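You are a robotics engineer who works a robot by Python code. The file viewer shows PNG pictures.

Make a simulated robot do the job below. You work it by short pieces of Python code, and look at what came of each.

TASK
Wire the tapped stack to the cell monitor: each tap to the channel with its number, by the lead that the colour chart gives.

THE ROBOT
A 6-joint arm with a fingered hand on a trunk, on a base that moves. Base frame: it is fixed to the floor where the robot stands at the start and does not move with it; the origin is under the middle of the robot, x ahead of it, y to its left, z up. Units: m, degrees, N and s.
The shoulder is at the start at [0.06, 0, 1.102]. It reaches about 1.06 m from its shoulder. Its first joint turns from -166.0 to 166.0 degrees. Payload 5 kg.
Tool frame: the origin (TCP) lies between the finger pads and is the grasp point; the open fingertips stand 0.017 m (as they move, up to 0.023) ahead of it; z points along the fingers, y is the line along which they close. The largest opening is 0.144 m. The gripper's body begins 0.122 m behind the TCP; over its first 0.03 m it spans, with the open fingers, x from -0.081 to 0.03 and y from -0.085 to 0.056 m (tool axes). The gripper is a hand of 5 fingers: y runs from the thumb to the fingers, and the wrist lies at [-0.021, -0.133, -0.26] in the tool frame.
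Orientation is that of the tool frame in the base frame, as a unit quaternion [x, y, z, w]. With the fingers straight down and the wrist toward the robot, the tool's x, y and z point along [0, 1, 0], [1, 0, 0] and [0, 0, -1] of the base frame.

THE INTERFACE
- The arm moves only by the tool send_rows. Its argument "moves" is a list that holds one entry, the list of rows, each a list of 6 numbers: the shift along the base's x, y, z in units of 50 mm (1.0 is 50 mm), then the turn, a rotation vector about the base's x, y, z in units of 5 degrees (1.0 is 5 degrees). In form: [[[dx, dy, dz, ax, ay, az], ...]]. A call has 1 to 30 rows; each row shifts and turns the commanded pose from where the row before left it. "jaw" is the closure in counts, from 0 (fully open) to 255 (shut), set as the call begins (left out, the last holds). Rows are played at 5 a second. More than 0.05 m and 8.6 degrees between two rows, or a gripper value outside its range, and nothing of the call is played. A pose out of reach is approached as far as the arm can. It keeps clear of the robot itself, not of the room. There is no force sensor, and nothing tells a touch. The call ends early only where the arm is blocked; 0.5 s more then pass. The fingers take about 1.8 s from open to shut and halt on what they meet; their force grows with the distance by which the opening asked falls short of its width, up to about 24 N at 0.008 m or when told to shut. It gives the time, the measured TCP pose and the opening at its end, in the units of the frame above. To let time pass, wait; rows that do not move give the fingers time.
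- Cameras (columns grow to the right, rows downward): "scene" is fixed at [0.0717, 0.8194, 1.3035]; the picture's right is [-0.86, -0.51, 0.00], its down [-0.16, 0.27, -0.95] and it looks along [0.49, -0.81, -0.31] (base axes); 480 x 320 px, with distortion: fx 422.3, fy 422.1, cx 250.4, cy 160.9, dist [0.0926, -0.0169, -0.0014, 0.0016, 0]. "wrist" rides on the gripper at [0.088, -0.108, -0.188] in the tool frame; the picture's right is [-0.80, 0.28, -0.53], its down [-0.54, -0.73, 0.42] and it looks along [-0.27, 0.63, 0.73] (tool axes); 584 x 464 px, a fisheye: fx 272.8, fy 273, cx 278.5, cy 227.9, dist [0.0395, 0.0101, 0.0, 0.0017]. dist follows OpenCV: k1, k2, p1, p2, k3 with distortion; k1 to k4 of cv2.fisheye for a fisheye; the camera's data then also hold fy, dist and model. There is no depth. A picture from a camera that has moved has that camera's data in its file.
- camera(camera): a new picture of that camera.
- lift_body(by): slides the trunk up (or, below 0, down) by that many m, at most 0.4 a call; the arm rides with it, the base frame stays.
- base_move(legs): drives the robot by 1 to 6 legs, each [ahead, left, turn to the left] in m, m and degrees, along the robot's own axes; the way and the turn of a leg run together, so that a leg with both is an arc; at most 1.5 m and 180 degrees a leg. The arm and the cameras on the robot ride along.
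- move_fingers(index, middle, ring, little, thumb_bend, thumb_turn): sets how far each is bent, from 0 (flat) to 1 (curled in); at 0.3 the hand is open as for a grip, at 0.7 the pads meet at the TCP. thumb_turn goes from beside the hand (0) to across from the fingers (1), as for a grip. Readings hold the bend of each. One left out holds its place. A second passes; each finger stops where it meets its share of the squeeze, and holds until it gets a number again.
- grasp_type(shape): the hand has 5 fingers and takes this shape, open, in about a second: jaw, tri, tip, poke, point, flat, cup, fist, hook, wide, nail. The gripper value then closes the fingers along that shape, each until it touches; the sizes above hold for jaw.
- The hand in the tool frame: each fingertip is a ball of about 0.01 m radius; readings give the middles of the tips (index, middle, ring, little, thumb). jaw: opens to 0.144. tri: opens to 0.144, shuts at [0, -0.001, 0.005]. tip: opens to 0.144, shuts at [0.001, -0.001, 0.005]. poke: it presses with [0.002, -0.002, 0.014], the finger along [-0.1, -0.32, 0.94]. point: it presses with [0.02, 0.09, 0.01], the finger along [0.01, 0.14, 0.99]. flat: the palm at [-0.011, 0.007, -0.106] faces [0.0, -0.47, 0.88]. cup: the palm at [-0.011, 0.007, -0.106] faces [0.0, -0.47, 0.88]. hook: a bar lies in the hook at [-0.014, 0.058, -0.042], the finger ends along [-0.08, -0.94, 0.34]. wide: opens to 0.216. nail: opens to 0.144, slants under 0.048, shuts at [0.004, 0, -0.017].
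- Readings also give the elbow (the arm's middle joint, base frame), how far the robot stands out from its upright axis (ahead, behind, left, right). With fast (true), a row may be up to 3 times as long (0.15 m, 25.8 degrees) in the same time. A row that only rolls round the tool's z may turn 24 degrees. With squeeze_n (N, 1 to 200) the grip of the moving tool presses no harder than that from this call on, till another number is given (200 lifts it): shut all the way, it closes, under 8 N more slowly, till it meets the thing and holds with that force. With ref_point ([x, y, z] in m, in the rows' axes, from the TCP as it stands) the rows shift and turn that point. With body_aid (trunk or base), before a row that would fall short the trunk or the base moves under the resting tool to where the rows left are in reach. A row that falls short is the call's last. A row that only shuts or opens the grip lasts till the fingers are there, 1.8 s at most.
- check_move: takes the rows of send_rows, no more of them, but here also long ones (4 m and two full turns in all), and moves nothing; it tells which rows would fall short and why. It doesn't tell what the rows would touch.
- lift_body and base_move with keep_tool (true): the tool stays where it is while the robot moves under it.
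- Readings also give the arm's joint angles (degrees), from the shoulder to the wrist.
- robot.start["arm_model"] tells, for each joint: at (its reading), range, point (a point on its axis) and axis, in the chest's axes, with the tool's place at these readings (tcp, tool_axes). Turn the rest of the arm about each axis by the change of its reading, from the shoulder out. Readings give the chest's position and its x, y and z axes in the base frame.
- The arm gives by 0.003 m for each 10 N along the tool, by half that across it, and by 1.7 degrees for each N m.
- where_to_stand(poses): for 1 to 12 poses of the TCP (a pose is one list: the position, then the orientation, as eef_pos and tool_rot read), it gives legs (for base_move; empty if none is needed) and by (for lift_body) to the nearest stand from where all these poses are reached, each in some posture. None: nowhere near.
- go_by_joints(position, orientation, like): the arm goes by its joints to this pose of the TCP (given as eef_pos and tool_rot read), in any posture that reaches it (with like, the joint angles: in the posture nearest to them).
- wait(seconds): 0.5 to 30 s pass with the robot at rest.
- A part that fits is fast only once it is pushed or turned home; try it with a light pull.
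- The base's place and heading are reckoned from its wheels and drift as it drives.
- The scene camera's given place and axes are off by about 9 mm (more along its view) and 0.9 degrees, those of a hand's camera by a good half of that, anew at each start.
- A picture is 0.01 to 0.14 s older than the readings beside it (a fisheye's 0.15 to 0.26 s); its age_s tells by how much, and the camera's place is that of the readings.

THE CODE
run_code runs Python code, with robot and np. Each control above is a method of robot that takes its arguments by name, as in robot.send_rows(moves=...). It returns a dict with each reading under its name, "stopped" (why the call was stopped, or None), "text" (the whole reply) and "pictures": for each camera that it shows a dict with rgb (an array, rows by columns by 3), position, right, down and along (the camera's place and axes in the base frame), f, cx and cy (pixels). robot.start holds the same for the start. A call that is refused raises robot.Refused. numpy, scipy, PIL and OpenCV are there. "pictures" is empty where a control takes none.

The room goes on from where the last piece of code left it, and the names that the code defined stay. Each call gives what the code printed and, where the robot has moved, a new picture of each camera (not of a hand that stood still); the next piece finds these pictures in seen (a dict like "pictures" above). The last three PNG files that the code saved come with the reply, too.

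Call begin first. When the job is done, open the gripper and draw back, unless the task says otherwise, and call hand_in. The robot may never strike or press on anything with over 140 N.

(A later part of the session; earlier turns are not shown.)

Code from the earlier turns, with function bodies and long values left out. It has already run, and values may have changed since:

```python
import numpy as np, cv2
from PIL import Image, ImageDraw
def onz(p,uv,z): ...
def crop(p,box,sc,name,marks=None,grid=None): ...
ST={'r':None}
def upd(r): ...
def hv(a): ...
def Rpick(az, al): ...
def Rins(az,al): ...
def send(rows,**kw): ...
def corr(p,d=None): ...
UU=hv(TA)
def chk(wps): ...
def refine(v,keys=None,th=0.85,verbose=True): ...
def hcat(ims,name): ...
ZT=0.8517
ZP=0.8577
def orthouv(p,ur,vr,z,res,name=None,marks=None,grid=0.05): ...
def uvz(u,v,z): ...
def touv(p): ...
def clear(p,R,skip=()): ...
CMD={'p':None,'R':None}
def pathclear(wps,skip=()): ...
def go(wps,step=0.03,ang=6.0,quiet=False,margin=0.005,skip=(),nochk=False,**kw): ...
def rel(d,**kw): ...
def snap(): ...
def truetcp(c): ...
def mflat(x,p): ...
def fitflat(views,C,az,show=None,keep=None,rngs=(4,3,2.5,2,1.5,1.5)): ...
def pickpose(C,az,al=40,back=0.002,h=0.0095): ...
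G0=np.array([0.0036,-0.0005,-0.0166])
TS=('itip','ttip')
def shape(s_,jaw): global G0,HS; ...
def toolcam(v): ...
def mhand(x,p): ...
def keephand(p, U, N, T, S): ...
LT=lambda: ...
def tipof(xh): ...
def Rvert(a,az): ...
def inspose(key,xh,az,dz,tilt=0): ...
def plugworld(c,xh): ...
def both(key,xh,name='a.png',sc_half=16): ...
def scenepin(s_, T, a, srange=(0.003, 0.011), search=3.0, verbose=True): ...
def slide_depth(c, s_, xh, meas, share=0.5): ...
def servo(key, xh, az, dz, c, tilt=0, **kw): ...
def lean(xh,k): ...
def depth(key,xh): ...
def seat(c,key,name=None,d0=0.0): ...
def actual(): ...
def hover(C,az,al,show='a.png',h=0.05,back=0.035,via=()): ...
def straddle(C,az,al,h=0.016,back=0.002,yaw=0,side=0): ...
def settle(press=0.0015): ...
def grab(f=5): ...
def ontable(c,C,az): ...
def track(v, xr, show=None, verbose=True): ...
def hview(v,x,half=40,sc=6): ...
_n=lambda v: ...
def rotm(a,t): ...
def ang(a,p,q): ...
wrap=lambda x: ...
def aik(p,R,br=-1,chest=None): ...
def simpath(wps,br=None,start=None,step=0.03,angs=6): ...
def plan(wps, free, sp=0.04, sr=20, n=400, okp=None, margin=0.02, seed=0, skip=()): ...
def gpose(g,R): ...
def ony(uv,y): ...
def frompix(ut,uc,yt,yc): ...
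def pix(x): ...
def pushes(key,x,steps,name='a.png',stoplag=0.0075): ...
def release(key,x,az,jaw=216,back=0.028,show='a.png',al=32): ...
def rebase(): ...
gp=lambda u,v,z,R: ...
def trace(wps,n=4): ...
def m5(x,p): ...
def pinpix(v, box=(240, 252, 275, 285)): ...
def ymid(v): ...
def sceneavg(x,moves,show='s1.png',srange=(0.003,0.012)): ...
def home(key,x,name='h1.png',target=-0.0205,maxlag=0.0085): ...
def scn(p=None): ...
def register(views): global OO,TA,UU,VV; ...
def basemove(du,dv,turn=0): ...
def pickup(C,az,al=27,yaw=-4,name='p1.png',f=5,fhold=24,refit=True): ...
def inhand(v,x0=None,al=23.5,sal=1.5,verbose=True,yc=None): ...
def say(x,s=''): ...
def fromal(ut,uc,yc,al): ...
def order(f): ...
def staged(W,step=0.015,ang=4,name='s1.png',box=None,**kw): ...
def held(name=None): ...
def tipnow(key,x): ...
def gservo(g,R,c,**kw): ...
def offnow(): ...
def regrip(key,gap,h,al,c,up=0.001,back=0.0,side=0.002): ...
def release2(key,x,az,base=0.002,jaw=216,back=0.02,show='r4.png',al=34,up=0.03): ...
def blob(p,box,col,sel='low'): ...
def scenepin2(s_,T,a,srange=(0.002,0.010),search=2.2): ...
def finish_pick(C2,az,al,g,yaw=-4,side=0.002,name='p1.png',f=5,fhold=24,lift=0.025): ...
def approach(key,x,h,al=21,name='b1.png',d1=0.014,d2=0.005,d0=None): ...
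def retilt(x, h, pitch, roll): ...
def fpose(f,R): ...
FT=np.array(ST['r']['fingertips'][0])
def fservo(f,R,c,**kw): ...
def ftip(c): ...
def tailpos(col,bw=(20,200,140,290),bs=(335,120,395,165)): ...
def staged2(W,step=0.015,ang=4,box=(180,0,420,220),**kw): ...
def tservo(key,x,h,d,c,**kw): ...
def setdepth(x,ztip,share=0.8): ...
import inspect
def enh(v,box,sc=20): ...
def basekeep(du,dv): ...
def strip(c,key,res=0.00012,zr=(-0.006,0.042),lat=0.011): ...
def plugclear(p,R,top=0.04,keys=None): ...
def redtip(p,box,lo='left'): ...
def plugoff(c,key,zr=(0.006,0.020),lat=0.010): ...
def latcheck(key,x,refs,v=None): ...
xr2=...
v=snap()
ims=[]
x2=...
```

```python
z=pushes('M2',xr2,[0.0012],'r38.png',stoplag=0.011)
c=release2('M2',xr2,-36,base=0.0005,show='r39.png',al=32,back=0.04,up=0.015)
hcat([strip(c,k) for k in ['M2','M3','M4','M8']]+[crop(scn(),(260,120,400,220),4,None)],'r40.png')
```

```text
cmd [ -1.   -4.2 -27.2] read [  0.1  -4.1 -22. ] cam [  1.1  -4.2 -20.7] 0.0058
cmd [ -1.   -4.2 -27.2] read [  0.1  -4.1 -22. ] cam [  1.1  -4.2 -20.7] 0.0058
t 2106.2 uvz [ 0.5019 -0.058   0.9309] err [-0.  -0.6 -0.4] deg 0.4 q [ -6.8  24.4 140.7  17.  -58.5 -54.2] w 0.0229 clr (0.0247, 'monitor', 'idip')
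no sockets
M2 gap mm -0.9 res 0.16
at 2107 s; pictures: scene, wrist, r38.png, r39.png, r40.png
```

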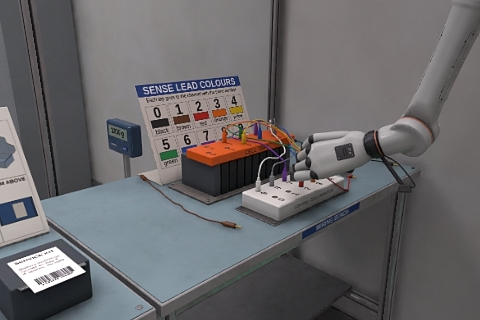

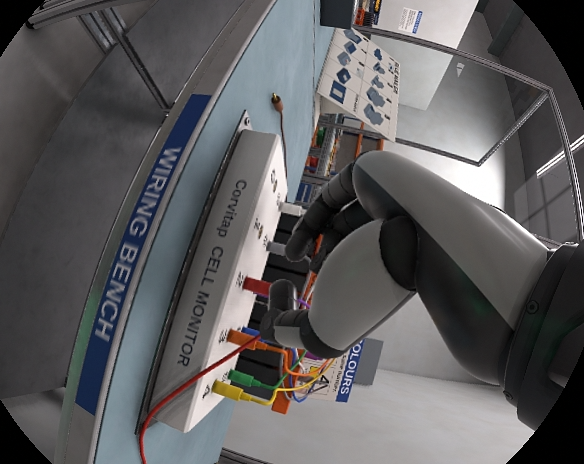

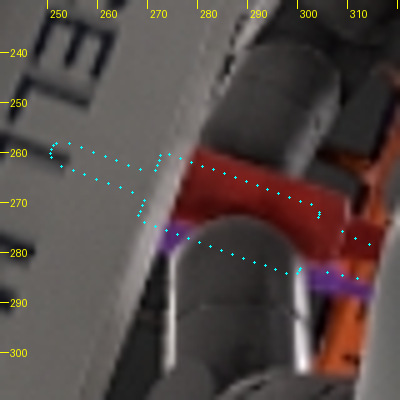

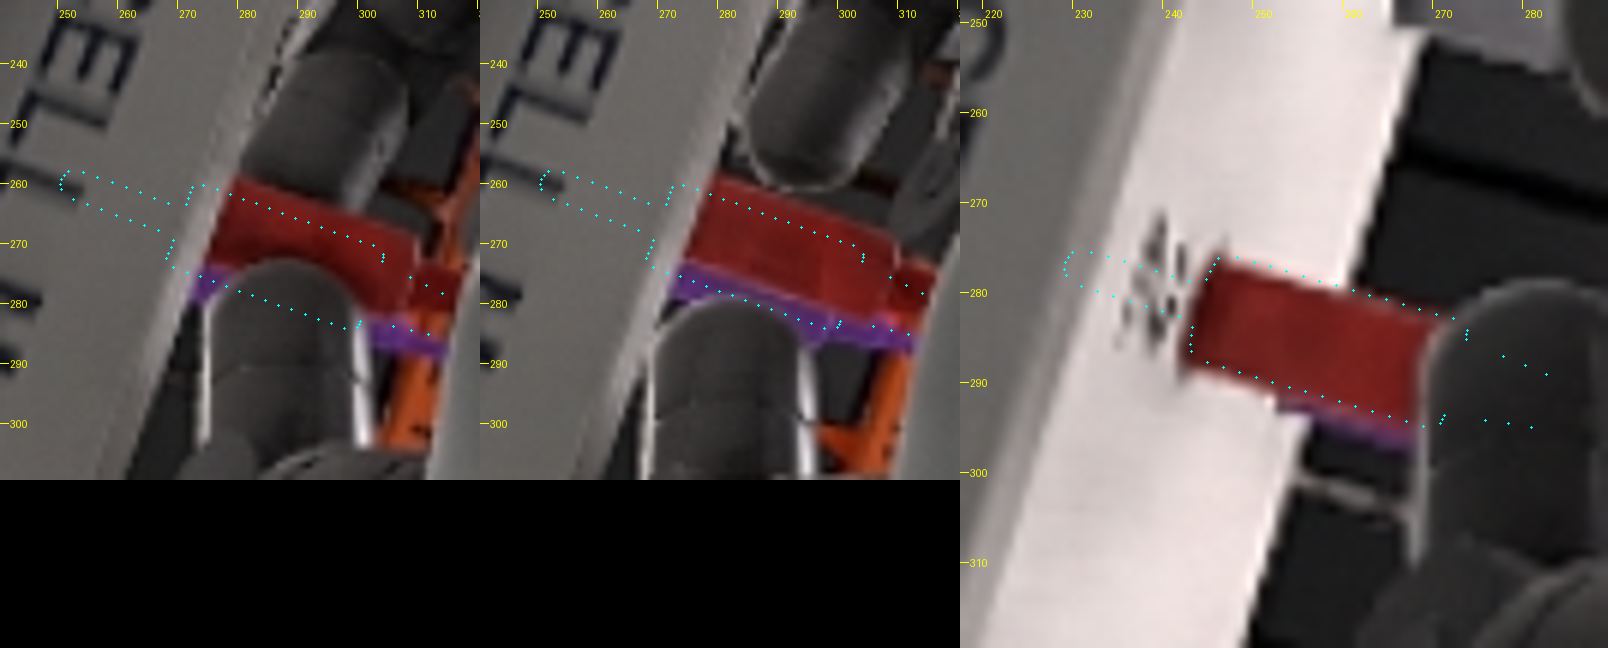

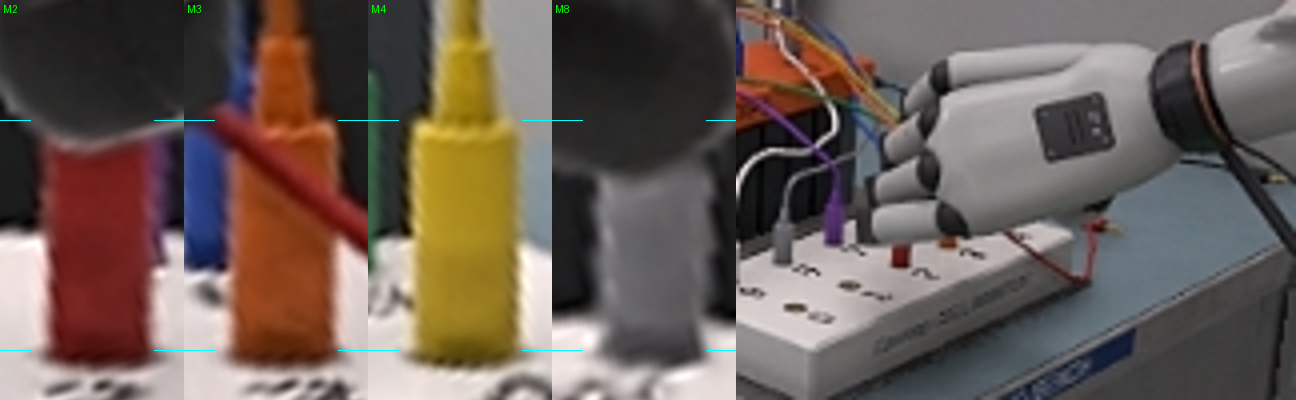

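```python
g=CMD['p']+CMD['R']@G0
W=[gpose(g-UU*0.004+[0,0,0.045],Rins(-32,40)),gpose(uvz(0.51,-0.08,1.08),Rins(-15,50)),gpose(uvz(0.52,-0.17,1.12),Rpick(167,-10))]
print(chk(W),pathclear(W,skip=TS))
go(W[:1],step=0.010,ang=3,skip=TS); i1=crop(scn(),(240,60,440,220),3,None)
go(W[1:],step=0.02,ang=5,skip=TS)
basekeep(0.10,0)
v1=snap(); c=refine(v1); hcat([i1,orthouv(c,(0.42,0.72),(-0.48,0.0),ZP,0.0006,None,grid=0.05)],'r41.png')
```

```text
every row is in reach (0.0481, 'monitor', 'idip')
t 2108.1 uvz [ 0.4958 -0.0586  0.9759] err [-2.  -2.2  1.7] deg 0.3 q [ -1.8  12.4 140.3  -7.8 -37.6 -44.5] w 0.0229 clr (0.0481, 'monitor', 'idip')
t 2111.1 uvz [ 0.526  -0.1708  1.1056] err [-0.8 -1.2  1.3] deg 0.1 q [  22.9   21.1   91.  -114.8  -84.3   85.8] w 0.0229 clr (0.0951, 'monitor', 'idip')
[-0.0614, -0.2165, 0.0] None base uv [-0.0104 -0.2249  0.    ]
refine 2 rms 0.03 [ 0.1 -0.1  0.1] [-0.01  0.07  0.03]
at 2115 s; pictures: scene, wrist, r41.png
```

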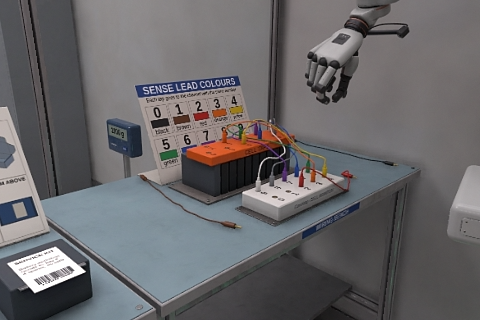

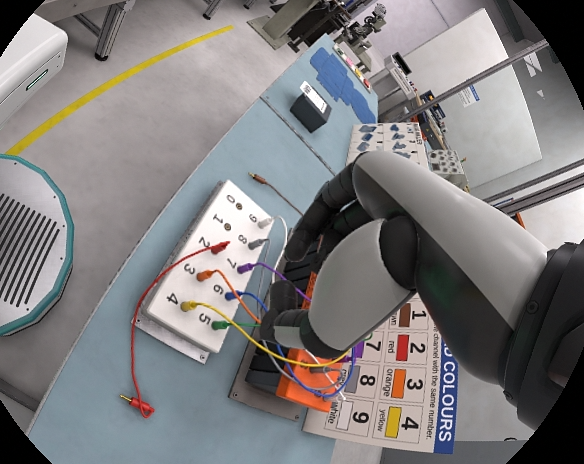

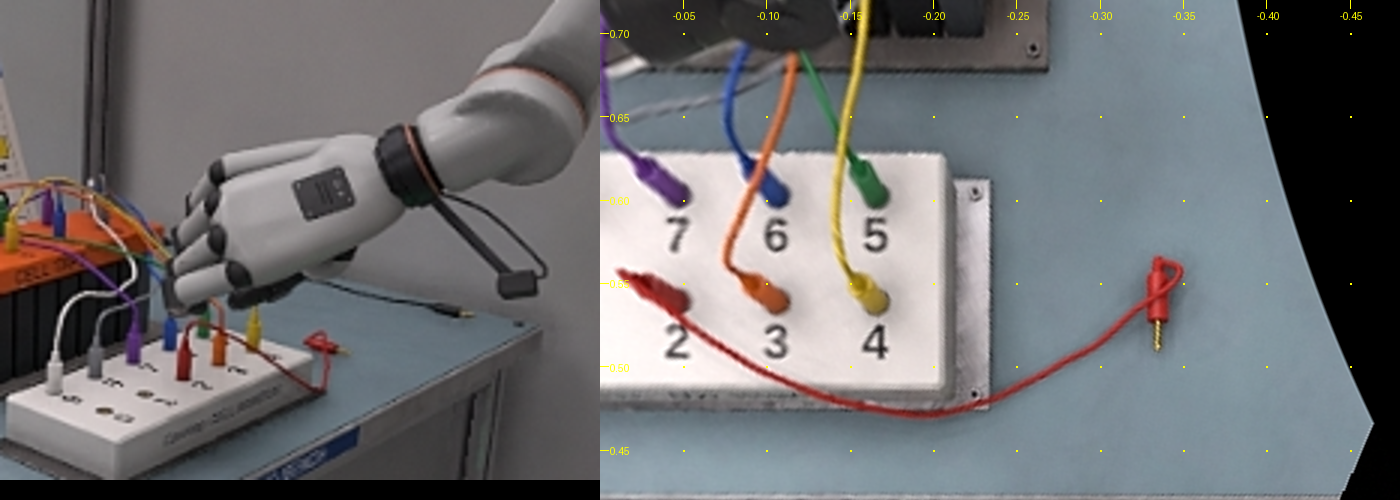

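```python
Cr,azr=fitflat([c],uvz(0.54,-0.334,ZP),167,None)[:2]
go([gpose(uvz(0.58,-0.32,1.02),Rpick(167,10)),pickpose(Cr,167,22,h=0.065,back=0.06)],step=0.02,ang=4,skip=TS)
v2=snap(); c2=refine(v2); s_=scn()
hcat([crop(v2,(140,170,300,330),4,None,grid=10),crop(s_,(325,160,365,200),16,None,grid=5),crop(v1,(105,375,170,440),10,None,grid=10)],'r42.png')
```

```text
flat fit uv [ 0.5411 -0.3343  0.8577] az 167.0 med res 0.14
t 2119.1 uvz [ 0.5981 -0.3331  0.8967] err [ 0.1  0.5 -3.3] deg 0.2 q [  34.2   63.3   55.  -114.1 -116.7  109.3] w 0.0229 clr (0.0325, 'cover', 'lpip')
no sockets
at 2120 s; pictures: scene, wrist, r42.png
```

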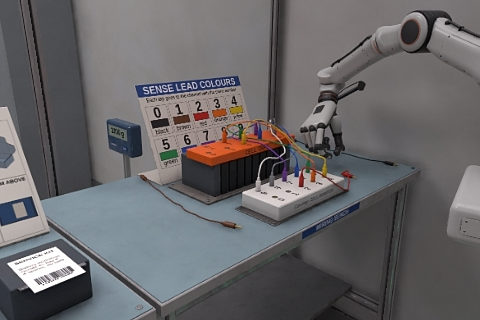

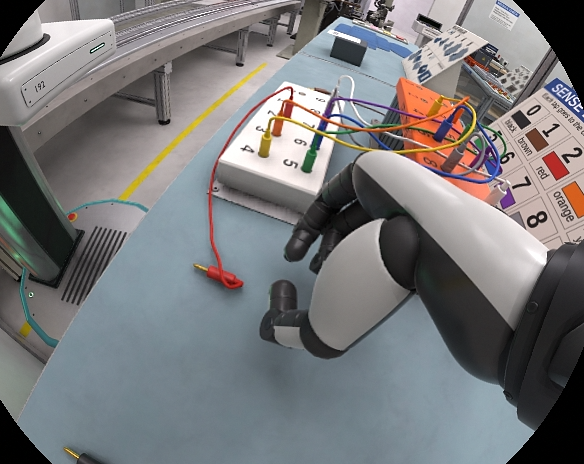

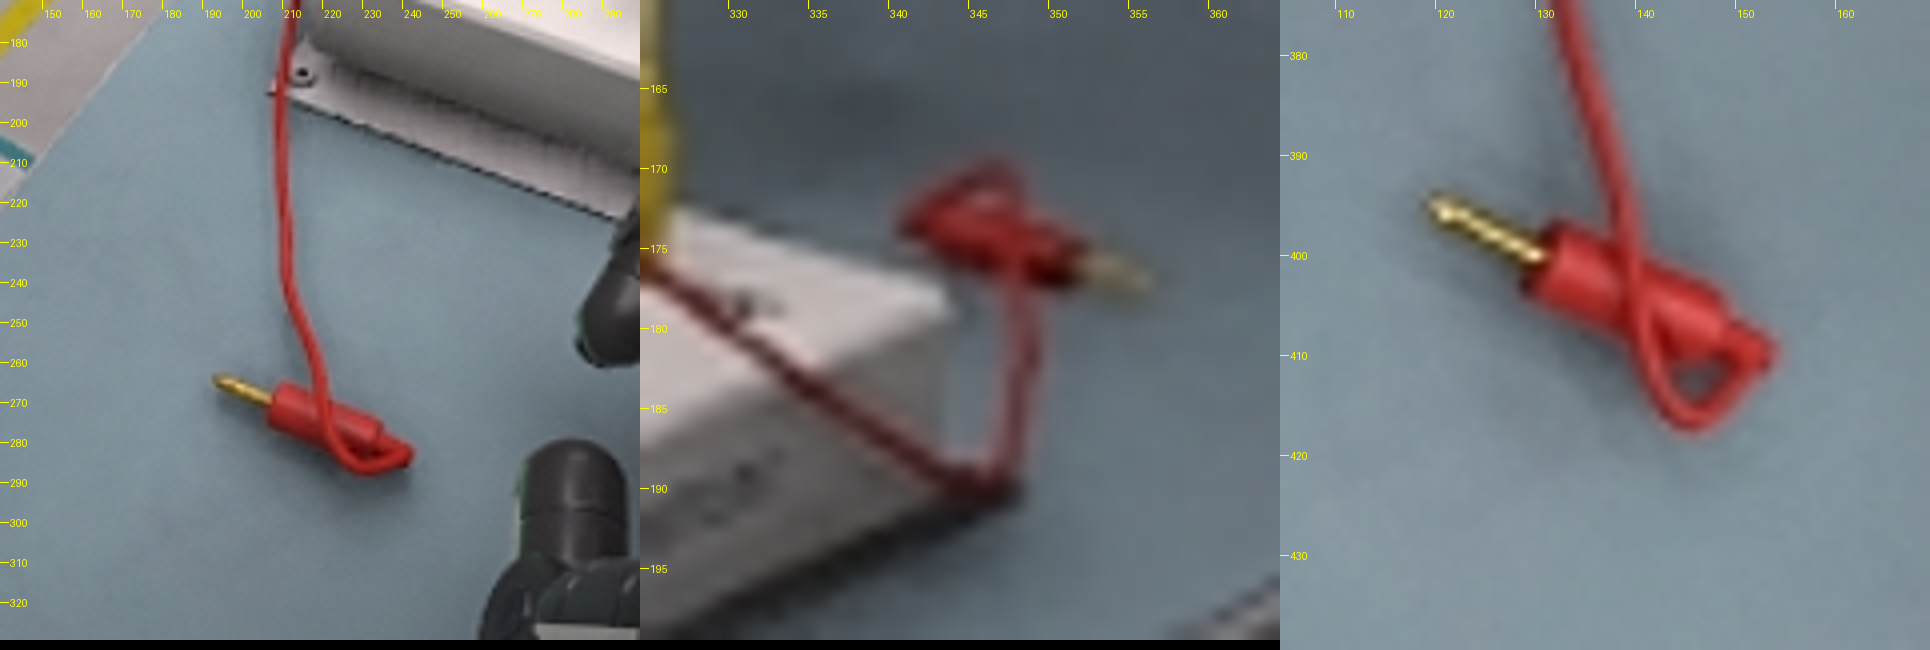

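```python
g=CMD['p']+CMD['R']@G0
go([gpose(uvz(0.54,-0.325,0.97),Rpick(167,0))],step=0.015,ang=4,skip=TS)
r=upd(robot.grasp_type(shape='poke')); print(r['fingertips'],FT,r['gripper_width'])
Rp=Rpick(167,0)
c=refine(snap()); fservo(uvz(0.492,-0.309,ZT+0.045),Rp,c,step=0.012,skip=TS,nochk=False,margin=-0.02); c=refine(snap()); print(ftip(c))
hcat([crop(c,(150,150,400,400),3,None),crop(scn(),(300,110,400,210),7,None)],'r43.png')
```

```text
t 2121.4 uvz [ 0.5443 -0.3244  0.9519] err [ 0.7 -0.1 -1.5] deg 0.2 q [  38.8   33.6   95.7 -120.3  -85.9   71.6] w 0.0229 clr (0.0351, 'cover', 'lmcp')
[[0.0027, 0.0065, 0.0063], [-0.0134, -0.0048, -0.0606], [-0.0348, -0.0098, -0.072], [-0.0548, -0.0128, -0.0787], [0.0128, 0.0003, -0.0572]] [0.0042 0.0003 0.0037] 0.0
no sockets
t 2125.1 uvz [ 0.496  -0.3117  0.9003] err [-0.  -0.5 -1.8] deg 0.3 q [  39.7   32.8  106.3 -122.   -76.4   61.6] w 0.0 clr (0.0527, 'monitor', 'idip')
no sockets
[ 0.4926 -0.3111  0.0447]
at 2126 s; pictures: scene, wrist, r43.png
```

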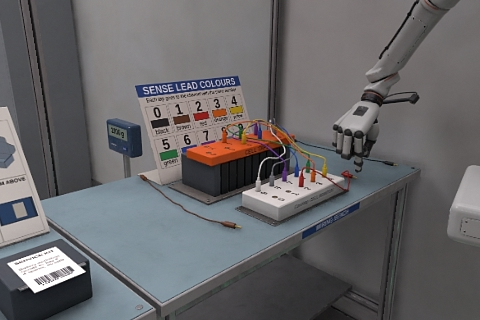

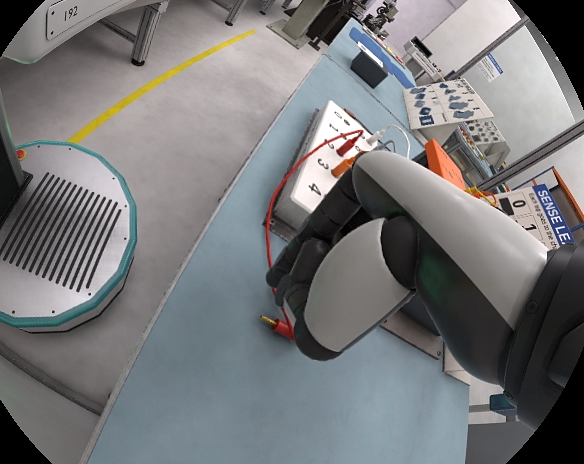

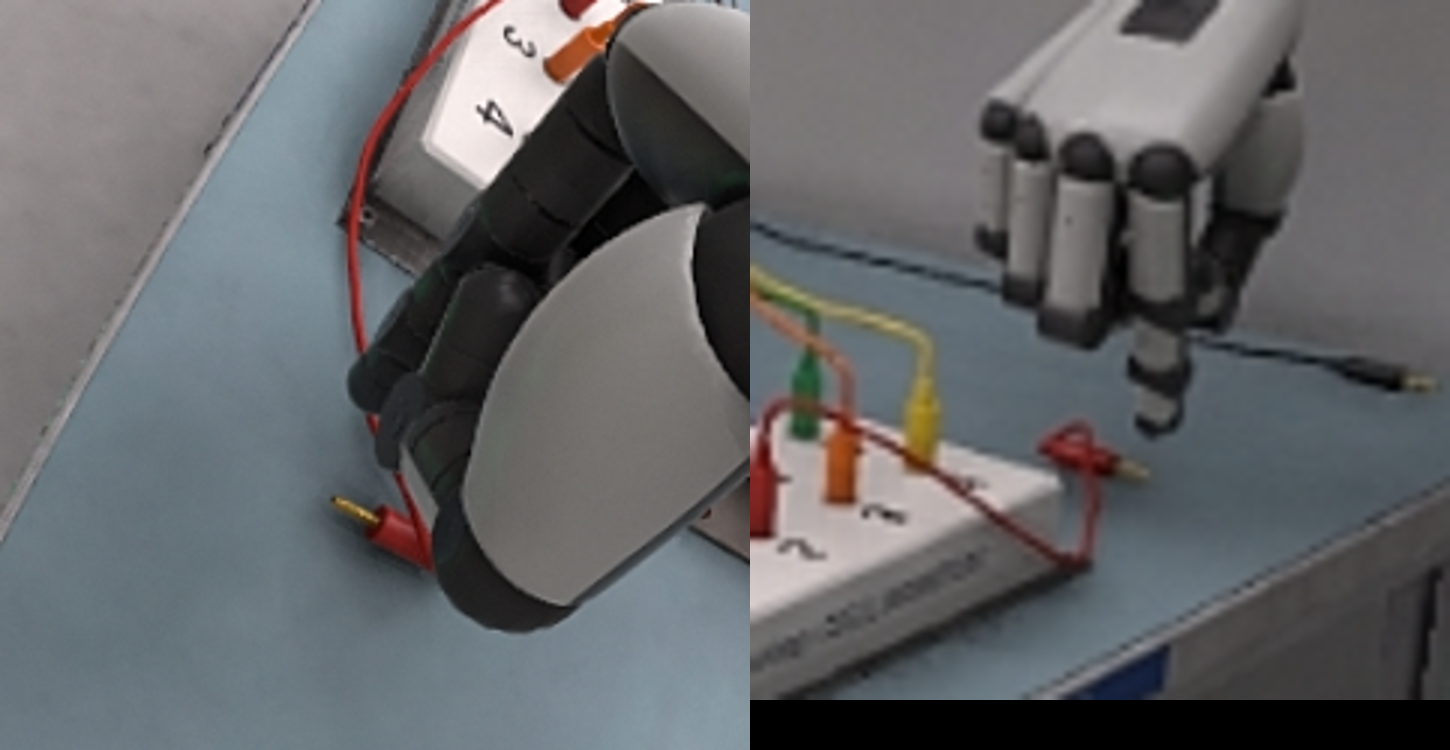

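```python
FT_old=FT.copy(); FT=np.array(ST['r']['fingertips'][0]); print(FT)
fservo(uvz(0.492,-0.309,ZT+0.0125),Rp,c,step=0.006,skip=TS,margin=-0.02,quiet=True); c=refine(snap(),verbose=False); print(ftip(c))
ims=[]
for k in range(3):
    rel(UU*0.03,step=0.006,skip=TS,margin=-0.02,quiet=True); ims.append(crop(scn(),(310,140,380,205),8,None))
c=corr(snap()); print(ftip(c)); hcat(ims,'r44.png')
```

```text
[ 0.0039 -0.0004  0.0043]
[ 0.4904 -0.3062  0.0132]
[ 0.5805 -0.3072  0.0127]
at 2133 s; pictures: scene, wrist, r44.png
```

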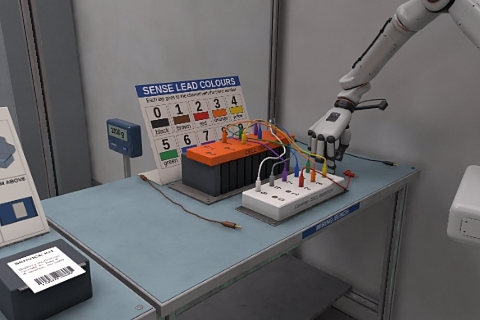

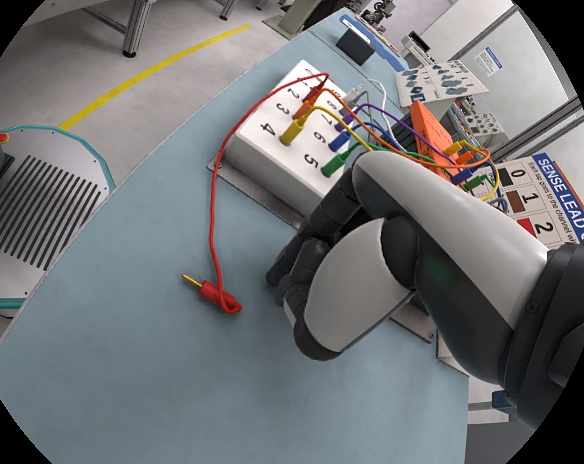

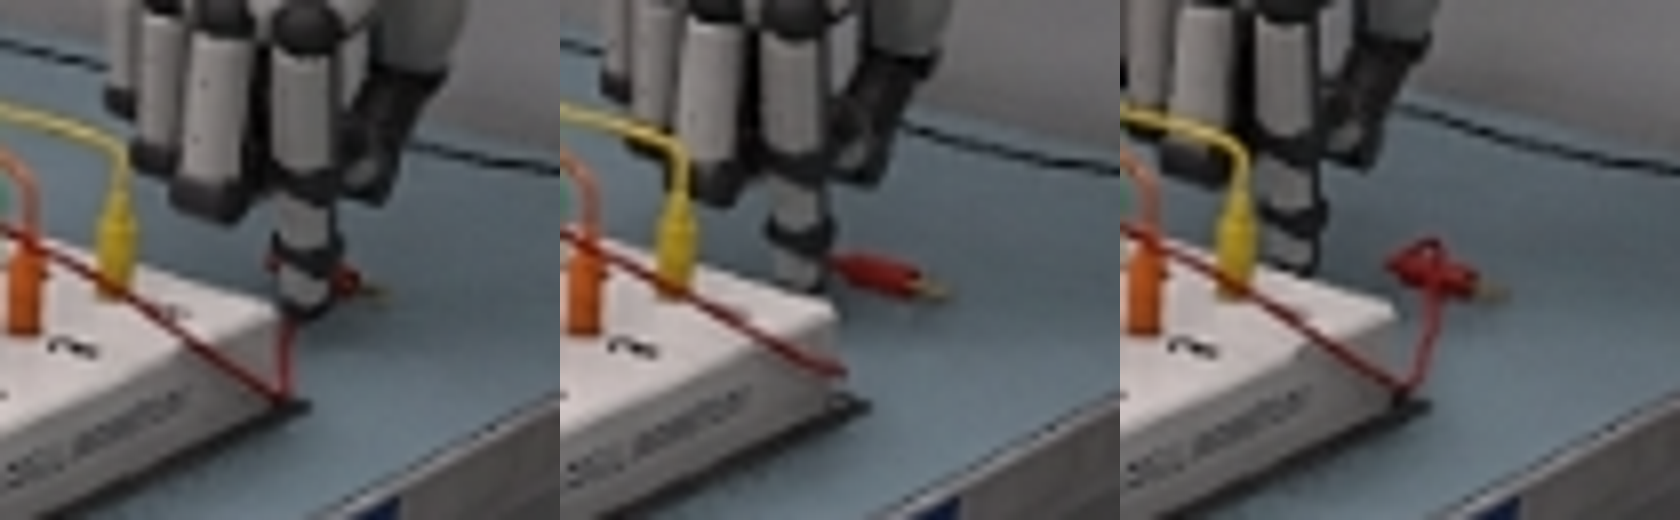

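```python
FT=FT_old
rel([0,0,0.07],step=0.015,skip=TS,margin=-0.02,quiet=True)
shape('nail',216)
c=refine(snap()); Cr,azr=fitflat([c],Cr,167,'r45.png')[:2]
p,R=pickpose(Cr,azr-2,17,h=0.05,back=-0.064); print(clear(p,R,TS)[:3],aik(p,R)); p2,R2=pickpose(Cr,azr-2,17,h=0.0112,back=-0.064); print(clear(p2,R2,TS)[:3],plugclear(p2,R2,0.07))
go([(p,R)],step=0.015,ang=4,skip=TS)
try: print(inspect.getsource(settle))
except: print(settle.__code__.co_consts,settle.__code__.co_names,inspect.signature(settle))
```

```text
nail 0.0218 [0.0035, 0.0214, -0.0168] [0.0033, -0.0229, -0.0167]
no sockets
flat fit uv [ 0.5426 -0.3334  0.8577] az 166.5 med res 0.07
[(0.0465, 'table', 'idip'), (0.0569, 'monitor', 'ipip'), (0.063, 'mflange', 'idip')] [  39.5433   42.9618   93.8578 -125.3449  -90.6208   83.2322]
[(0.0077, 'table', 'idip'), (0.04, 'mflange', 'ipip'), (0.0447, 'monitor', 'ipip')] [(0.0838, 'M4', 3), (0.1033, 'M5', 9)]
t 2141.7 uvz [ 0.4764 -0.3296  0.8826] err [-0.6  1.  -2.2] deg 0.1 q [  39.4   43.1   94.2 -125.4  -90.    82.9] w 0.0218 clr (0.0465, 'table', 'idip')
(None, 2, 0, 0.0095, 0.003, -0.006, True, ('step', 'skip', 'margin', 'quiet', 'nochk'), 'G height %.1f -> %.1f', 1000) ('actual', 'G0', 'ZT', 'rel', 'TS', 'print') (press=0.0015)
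at 2142 s; pictures: scene, wrist, r45.png
```

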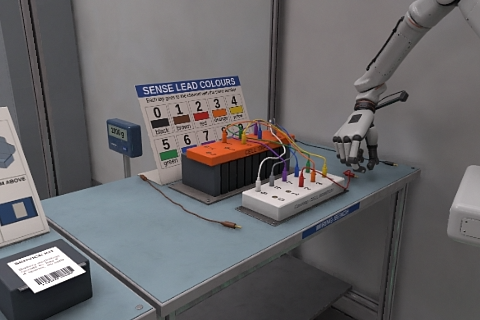

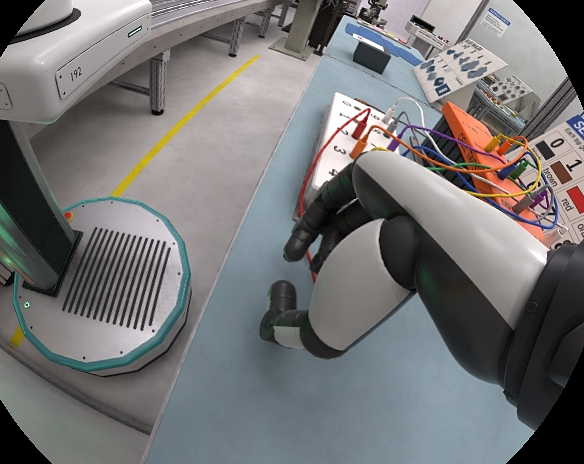

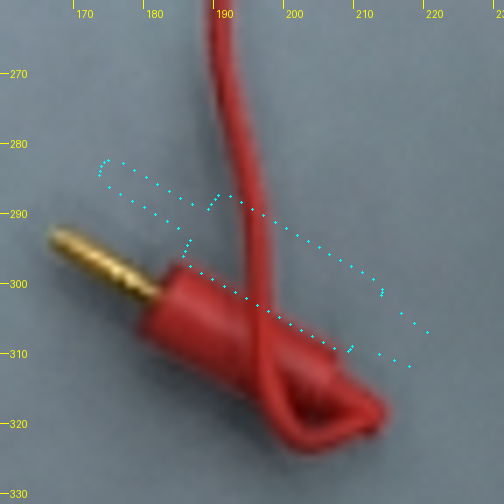

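```python
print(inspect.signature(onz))
P0=onz(c,(195.0,308.5),ZP); print(touv(P0))
Cr,azr=fitflat([c],P0,166,'r46.png')[:2]
pts=[(197,300),(196,290),(191,270),(190,255)]
for z_ in (0.010,0.014): print([np.round(touv(onz(c,p_,ZT+z_))[:2],3) for p_ in pts])
```

```text
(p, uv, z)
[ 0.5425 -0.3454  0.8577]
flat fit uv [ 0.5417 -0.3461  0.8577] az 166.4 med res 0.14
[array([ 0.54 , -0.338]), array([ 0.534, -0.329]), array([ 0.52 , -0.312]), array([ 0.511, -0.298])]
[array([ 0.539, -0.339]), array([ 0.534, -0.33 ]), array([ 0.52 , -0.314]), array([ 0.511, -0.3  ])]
at 2142 s; pictures: r46.png
```

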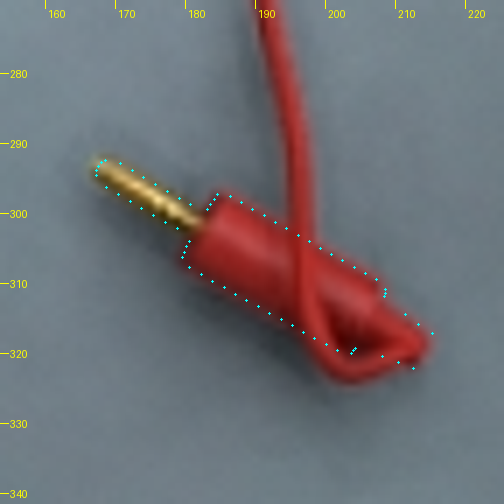

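```python
c=corr(snap()); p,R=pickpose(Cr,azr,17,h=0.03,back=-0.06); g=p+R@G0+R[:,1]*0.001
gservo(g,R,c,step=0.008,skip=TS,quiet=True)
def gstate():
    v=snap(); c=corr(v); tp,tR=truetcp(c); g1=((tp+tR@G0)+(v['tp']+v['tR']@G0))/2; print('G',np.round(touv(g1)-[0,0,ZT],4)); return g1,c
g1,c=gstate()
e=g-g1; e[2]=ZT+0.0108-g1[2]
rel(e,step=0.004,skip=TS,margin=-0.003,quiet=True); g1,c=gstate(); ims=[crop(c,(240,215,360,335),4,None)]
for k in range(2):
    rel(-hv(azr)*0.02,step=0.005,skip=TS,margin=-0.003,quiet=True); g1,c=gstate(); ims.append(crop(c,(240,215,360,335),4,None))
hcat(ims,'r47.png')
```

```text
G [ 0.4832 -0.3444  0.0295]
G [ 0.4819 -0.3439  0.0116]
G [ 0.5017 -0.346   0.012 ]
G [ 0.522  -0.3465  0.0121]
at 2149 s; pictures: scene, wrist, r47.png
```

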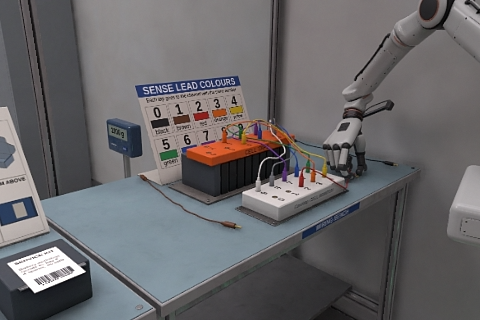

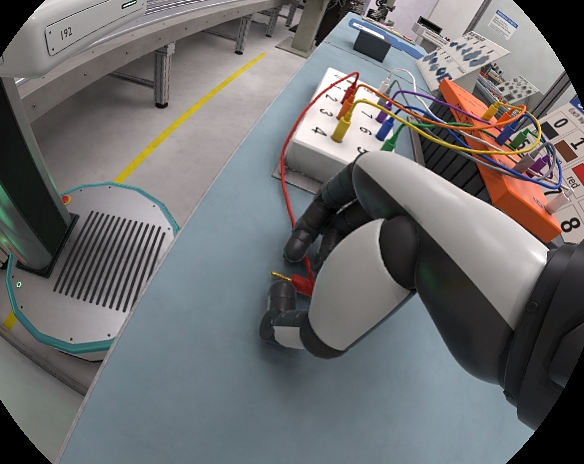

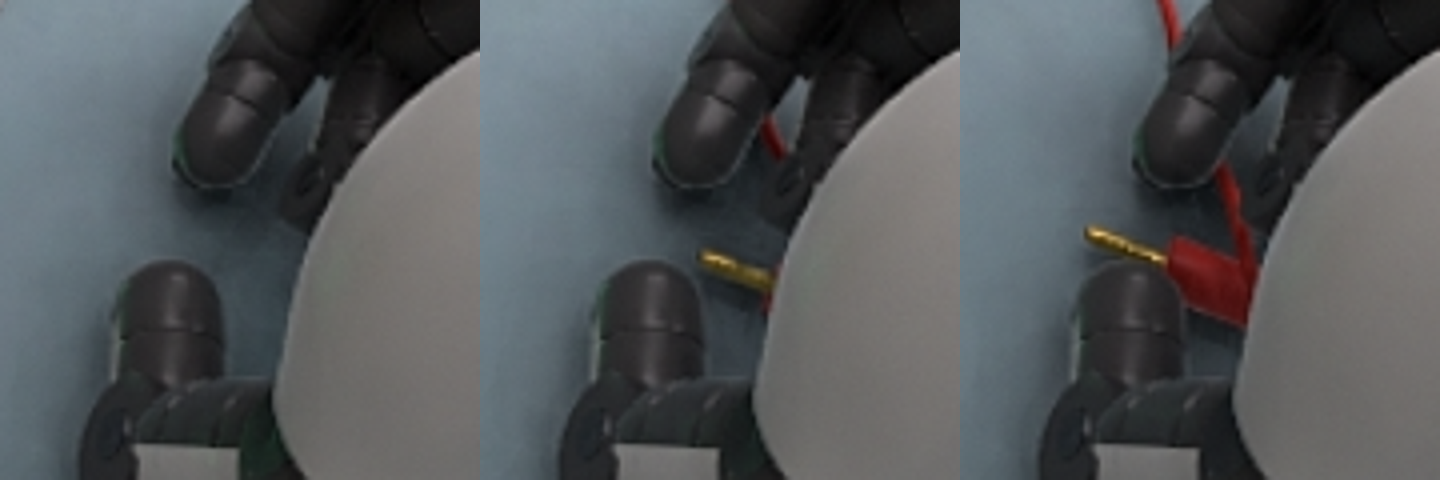

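```python
rel([0,0,-0.002],step=0.002,skip=TS,margin=-0.005,quiet=True); ims=[]
for k in range(2):
    rel(-hv(azr)*0.0105,step=0.004,skip=TS,margin=-0.005,quiet=True); g1,c=gstate(); ims.append(crop(c,(240,215,360,335),6,None))
hcat(ims,'r48.png')
```

```text
G [ 0.5321 -0.3454  0.0093]
G [ 0.5428 -0.3451  0.0099]
at 2153 s; pictures: scene, wrist, r48.png
```

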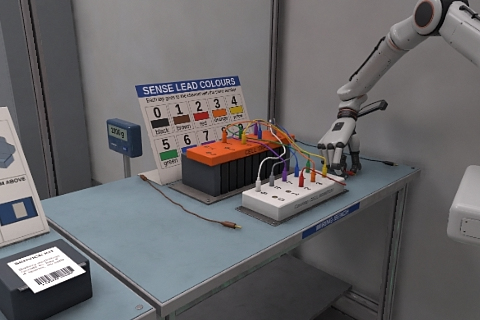

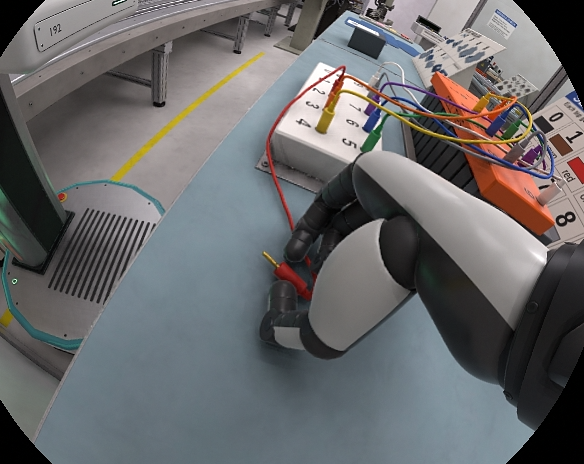

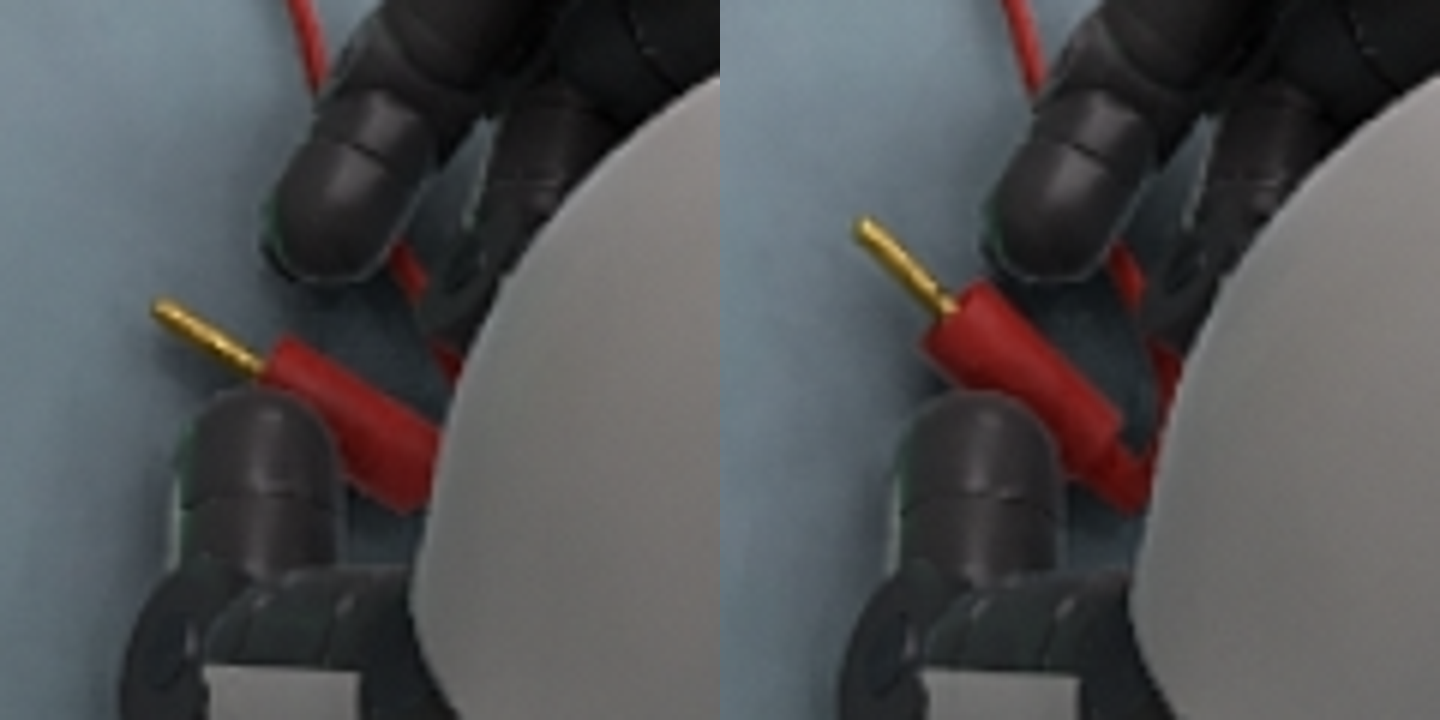

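```python
P0=onz(c,(290.0,278.5),ZP); print(touv(P0))
C2,az2=fitflat([c],P0,142,'r49.png',keep=keephand,rngs=(3,2.5,2,1.5))[:2]
print(np.round((touv(C2)-touv(g1))*1000,1))
p,R=pickpose(C2,az2+6,24); print(clear(p,R,TS)[:3],aik(p,R),plugclear(p,R,0.07))
```

```text
[ 0.5462 -0.3503  0.8577]
flat fit uv [ 0.5463 -0.3493  0.8577] az 142.7 med res 0.25
[ 3.5 -4.1 -3.9]
[(0.0058, 'table', 'idip'), (0.0515, 'wall', 'wrist'), (0.0566, 'mflange', 'ipip')] [  41.0497   57.8321   74.7836 -118.1825  -95.2369  101.0079] [(0.0999, 'M5', 3), (0.1096, 'M4', 3)]
at 2153 s; pictures: r49.png
```

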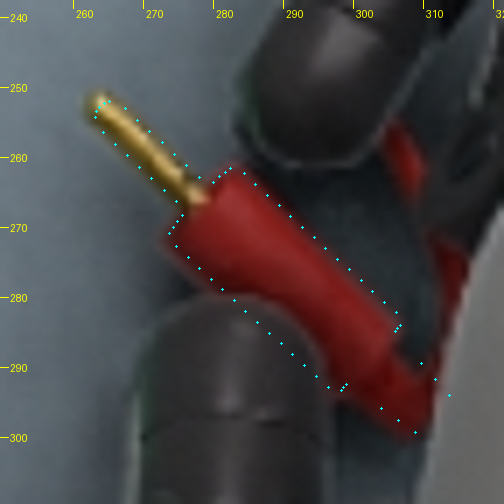

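```python
p,R=pickpose(C2,az2+11,23,h=0.0100,back=0.0015); g=p+R@G0+R[:,1]*0.001; g[2]=ZT+0.0102
tp,tR=truetcp(c); Rn=R@tR.T@CMD['R']; gc=CMD['p']+CMD['R']@G0
go([(gc+(g-g1)-Rn@G0,Rn)],step=0.003,ang=2,skip=TS,margin=-0.005,quiet=True)
g1,c=gstate()
P0=onz(c,(288.0,277),ZP); C3,az3=fitflat([c],C2,az2,'r50.png',keep=keephand,rngs=(4,3,2.5,2,1.5))[:2]
print(np.round((touv(C3)-touv(g1))*1000,1))
```

```text
G [ 0.5478 -0.3487  0.0101]
flat fit uv [ 0.5469 -0.3515  0.8577] az 138.7 med res 0.22
[-1.  -2.8 -4.1]
at 2155 s; pictures: scene, wrist, r50.png
```

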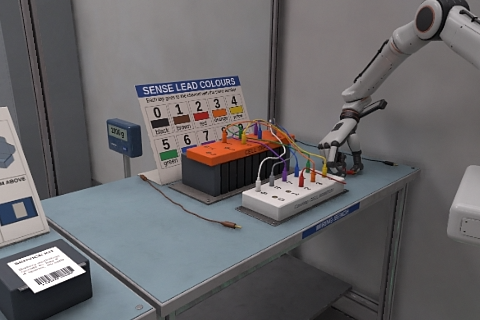

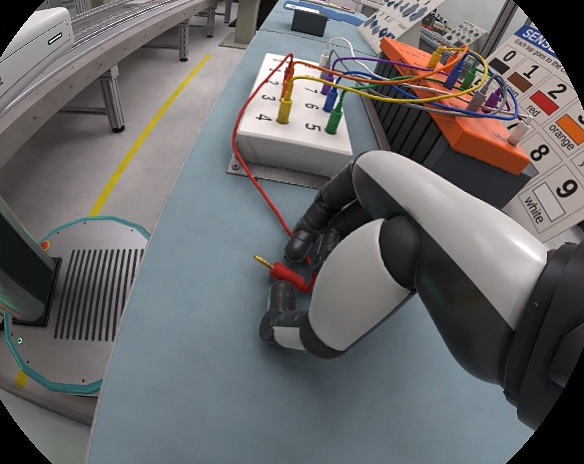

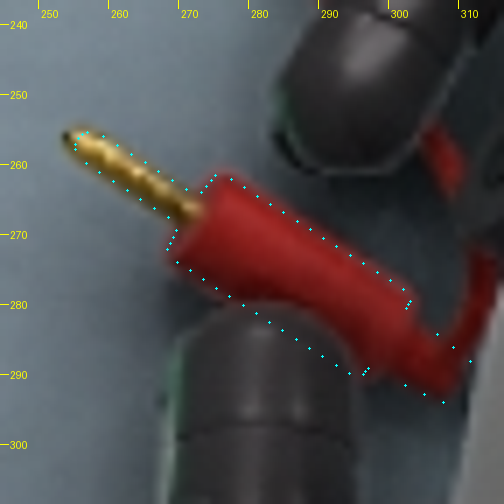

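```python
p,R=pickpose(C3,az3+8,24,h=0.0100,back=0.0015); g=p+R@G0+R[:,1]*0.002; g[2]=ZT+0.0102
tp,tR=truetcp(c); Rn=R@tR.T@CMD['R']; gc=CMD['p']+CMD['R']@G0
go([(gc+(g-g1)-Rn@G0,Rn)],step=0.003,ang=2,skip=TS,margin=-0.005,quiet=True)
c1=settle(); c2=grab(5)
hcat([crop(c_,(235,225,335,325),6,None,grid=10) for c_ in(c1,c2)],'r51.png')
```

```text
G height 10.4 -> 10.3
closed 0.009 [0.0054, 0.0124, -0.0161] [0.0025, -0.0167, -0.0189]
at 2160 s; pictures: scene, wrist, r51.png
```

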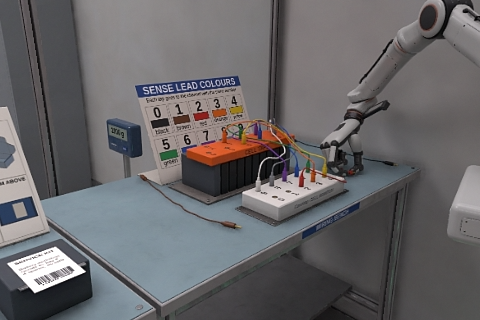

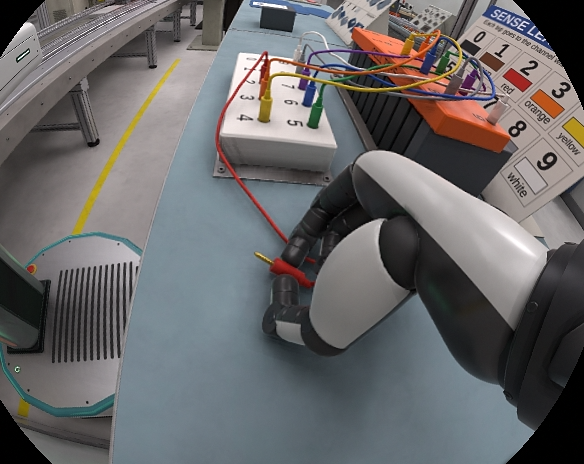

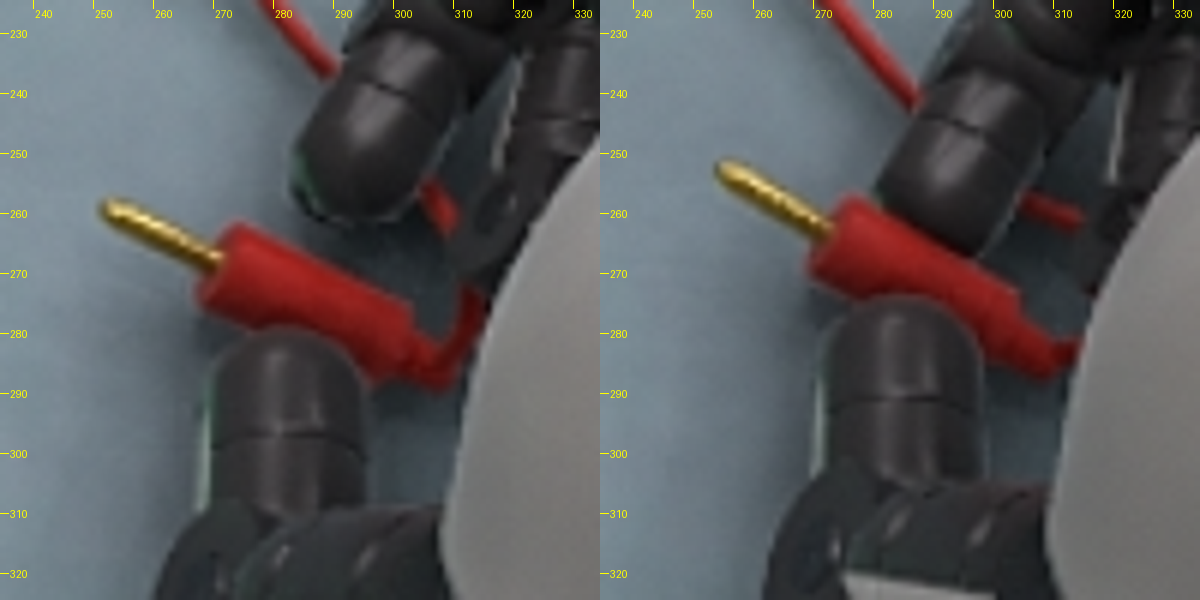

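```python
send([[0]*6]*2,jaw=255,squeeze_n=24)
rel([0,0,0.025],step=0.006,skip=TS,margin=-0.01); v=snap(); held()
xa=np.array([0.003,-0.002,-0.013,np.radians(21),np.radians(9)]); xr=inhand(v,xa,al=21)
hview(v,xr).save('r52.png')
```

```text
t 2162.6 uvz [ 0.5458 -0.3499  0.8675] err [ 0.5 -0.2 -1.9] deg 0.2 q [  41.5   54.9   76.5 -117.3  -95.9  102.8] w 0.0055 clr (0.0182, 'table', 'tip_j')
plug C [  4.6  -3.8 -16.9] alpha 27.7 yaw 7.9 tip [31.7  0.4 -2.6] r -14.6 px [[253.1, 257.6], [286.6, 272.7]] res 0.19 w 0.0055
at 2163 s; pictures: scene, wrist, r52.png
```

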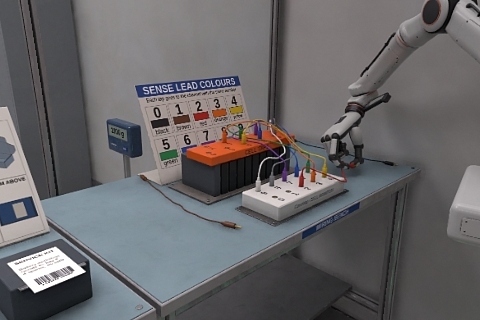

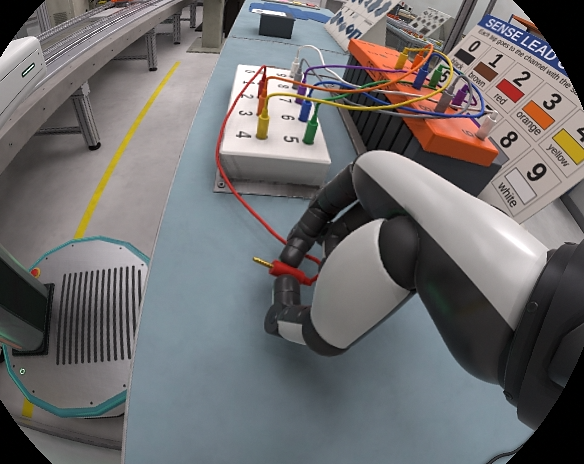

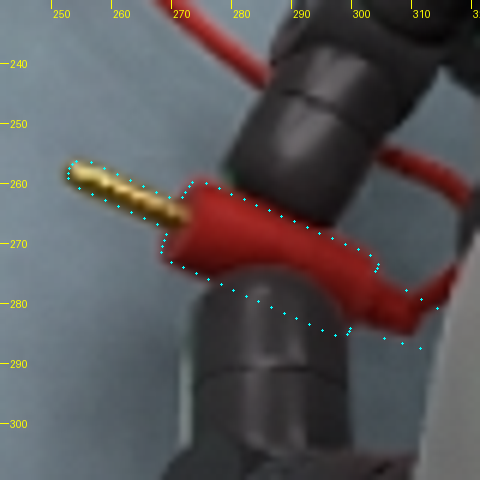

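```python
WR=[gpose(uvz(0.535,-0.335,0.97),Rpick(152,10)),gpose(uvz(0.53,-0.28,1.10),Rpick(160,-20)),gpose(uvz(0.55,-0.235,1.185),Rins(-18,48)),gpose(uvz(0.645,-0.245,1.15),Rins(-25,30)),gpose(uvz(0.68,-0.25,1.10),Rins(-50,24))]
trace(WR,1); print(chk(WR),pathclear(WR,skip=TS))
ims=staged2(WR,box=(220,20,410,220)); hcat(ims,'r53.png')
```

```text
[ 0.53 -0.33  0.97] [  41.   36.   93. -119.  -88.   89.]
[ 0.53 -0.28  1.1 ] [  39.    6.  115. -112.  -75.   62.]
[ 0.55 -0.23  1.18] [  36.   -9.  124. -100.  -67.   43.]
[ 0.64 -0.24  1.15] [ 32.   2. 127. -70. -50.  -0.]
[ 0.68 -0.25  1.1 ] [ 16.   8. 132.  -1. -37. -58.]
every row is in reach (0.0476, 'table', 'tip_j')
w 0.0043 w 0.0043 w 0.0043 w 0.0041 w 0.0025
at 2175 s; pictures: scene, wrist, r53.png
```

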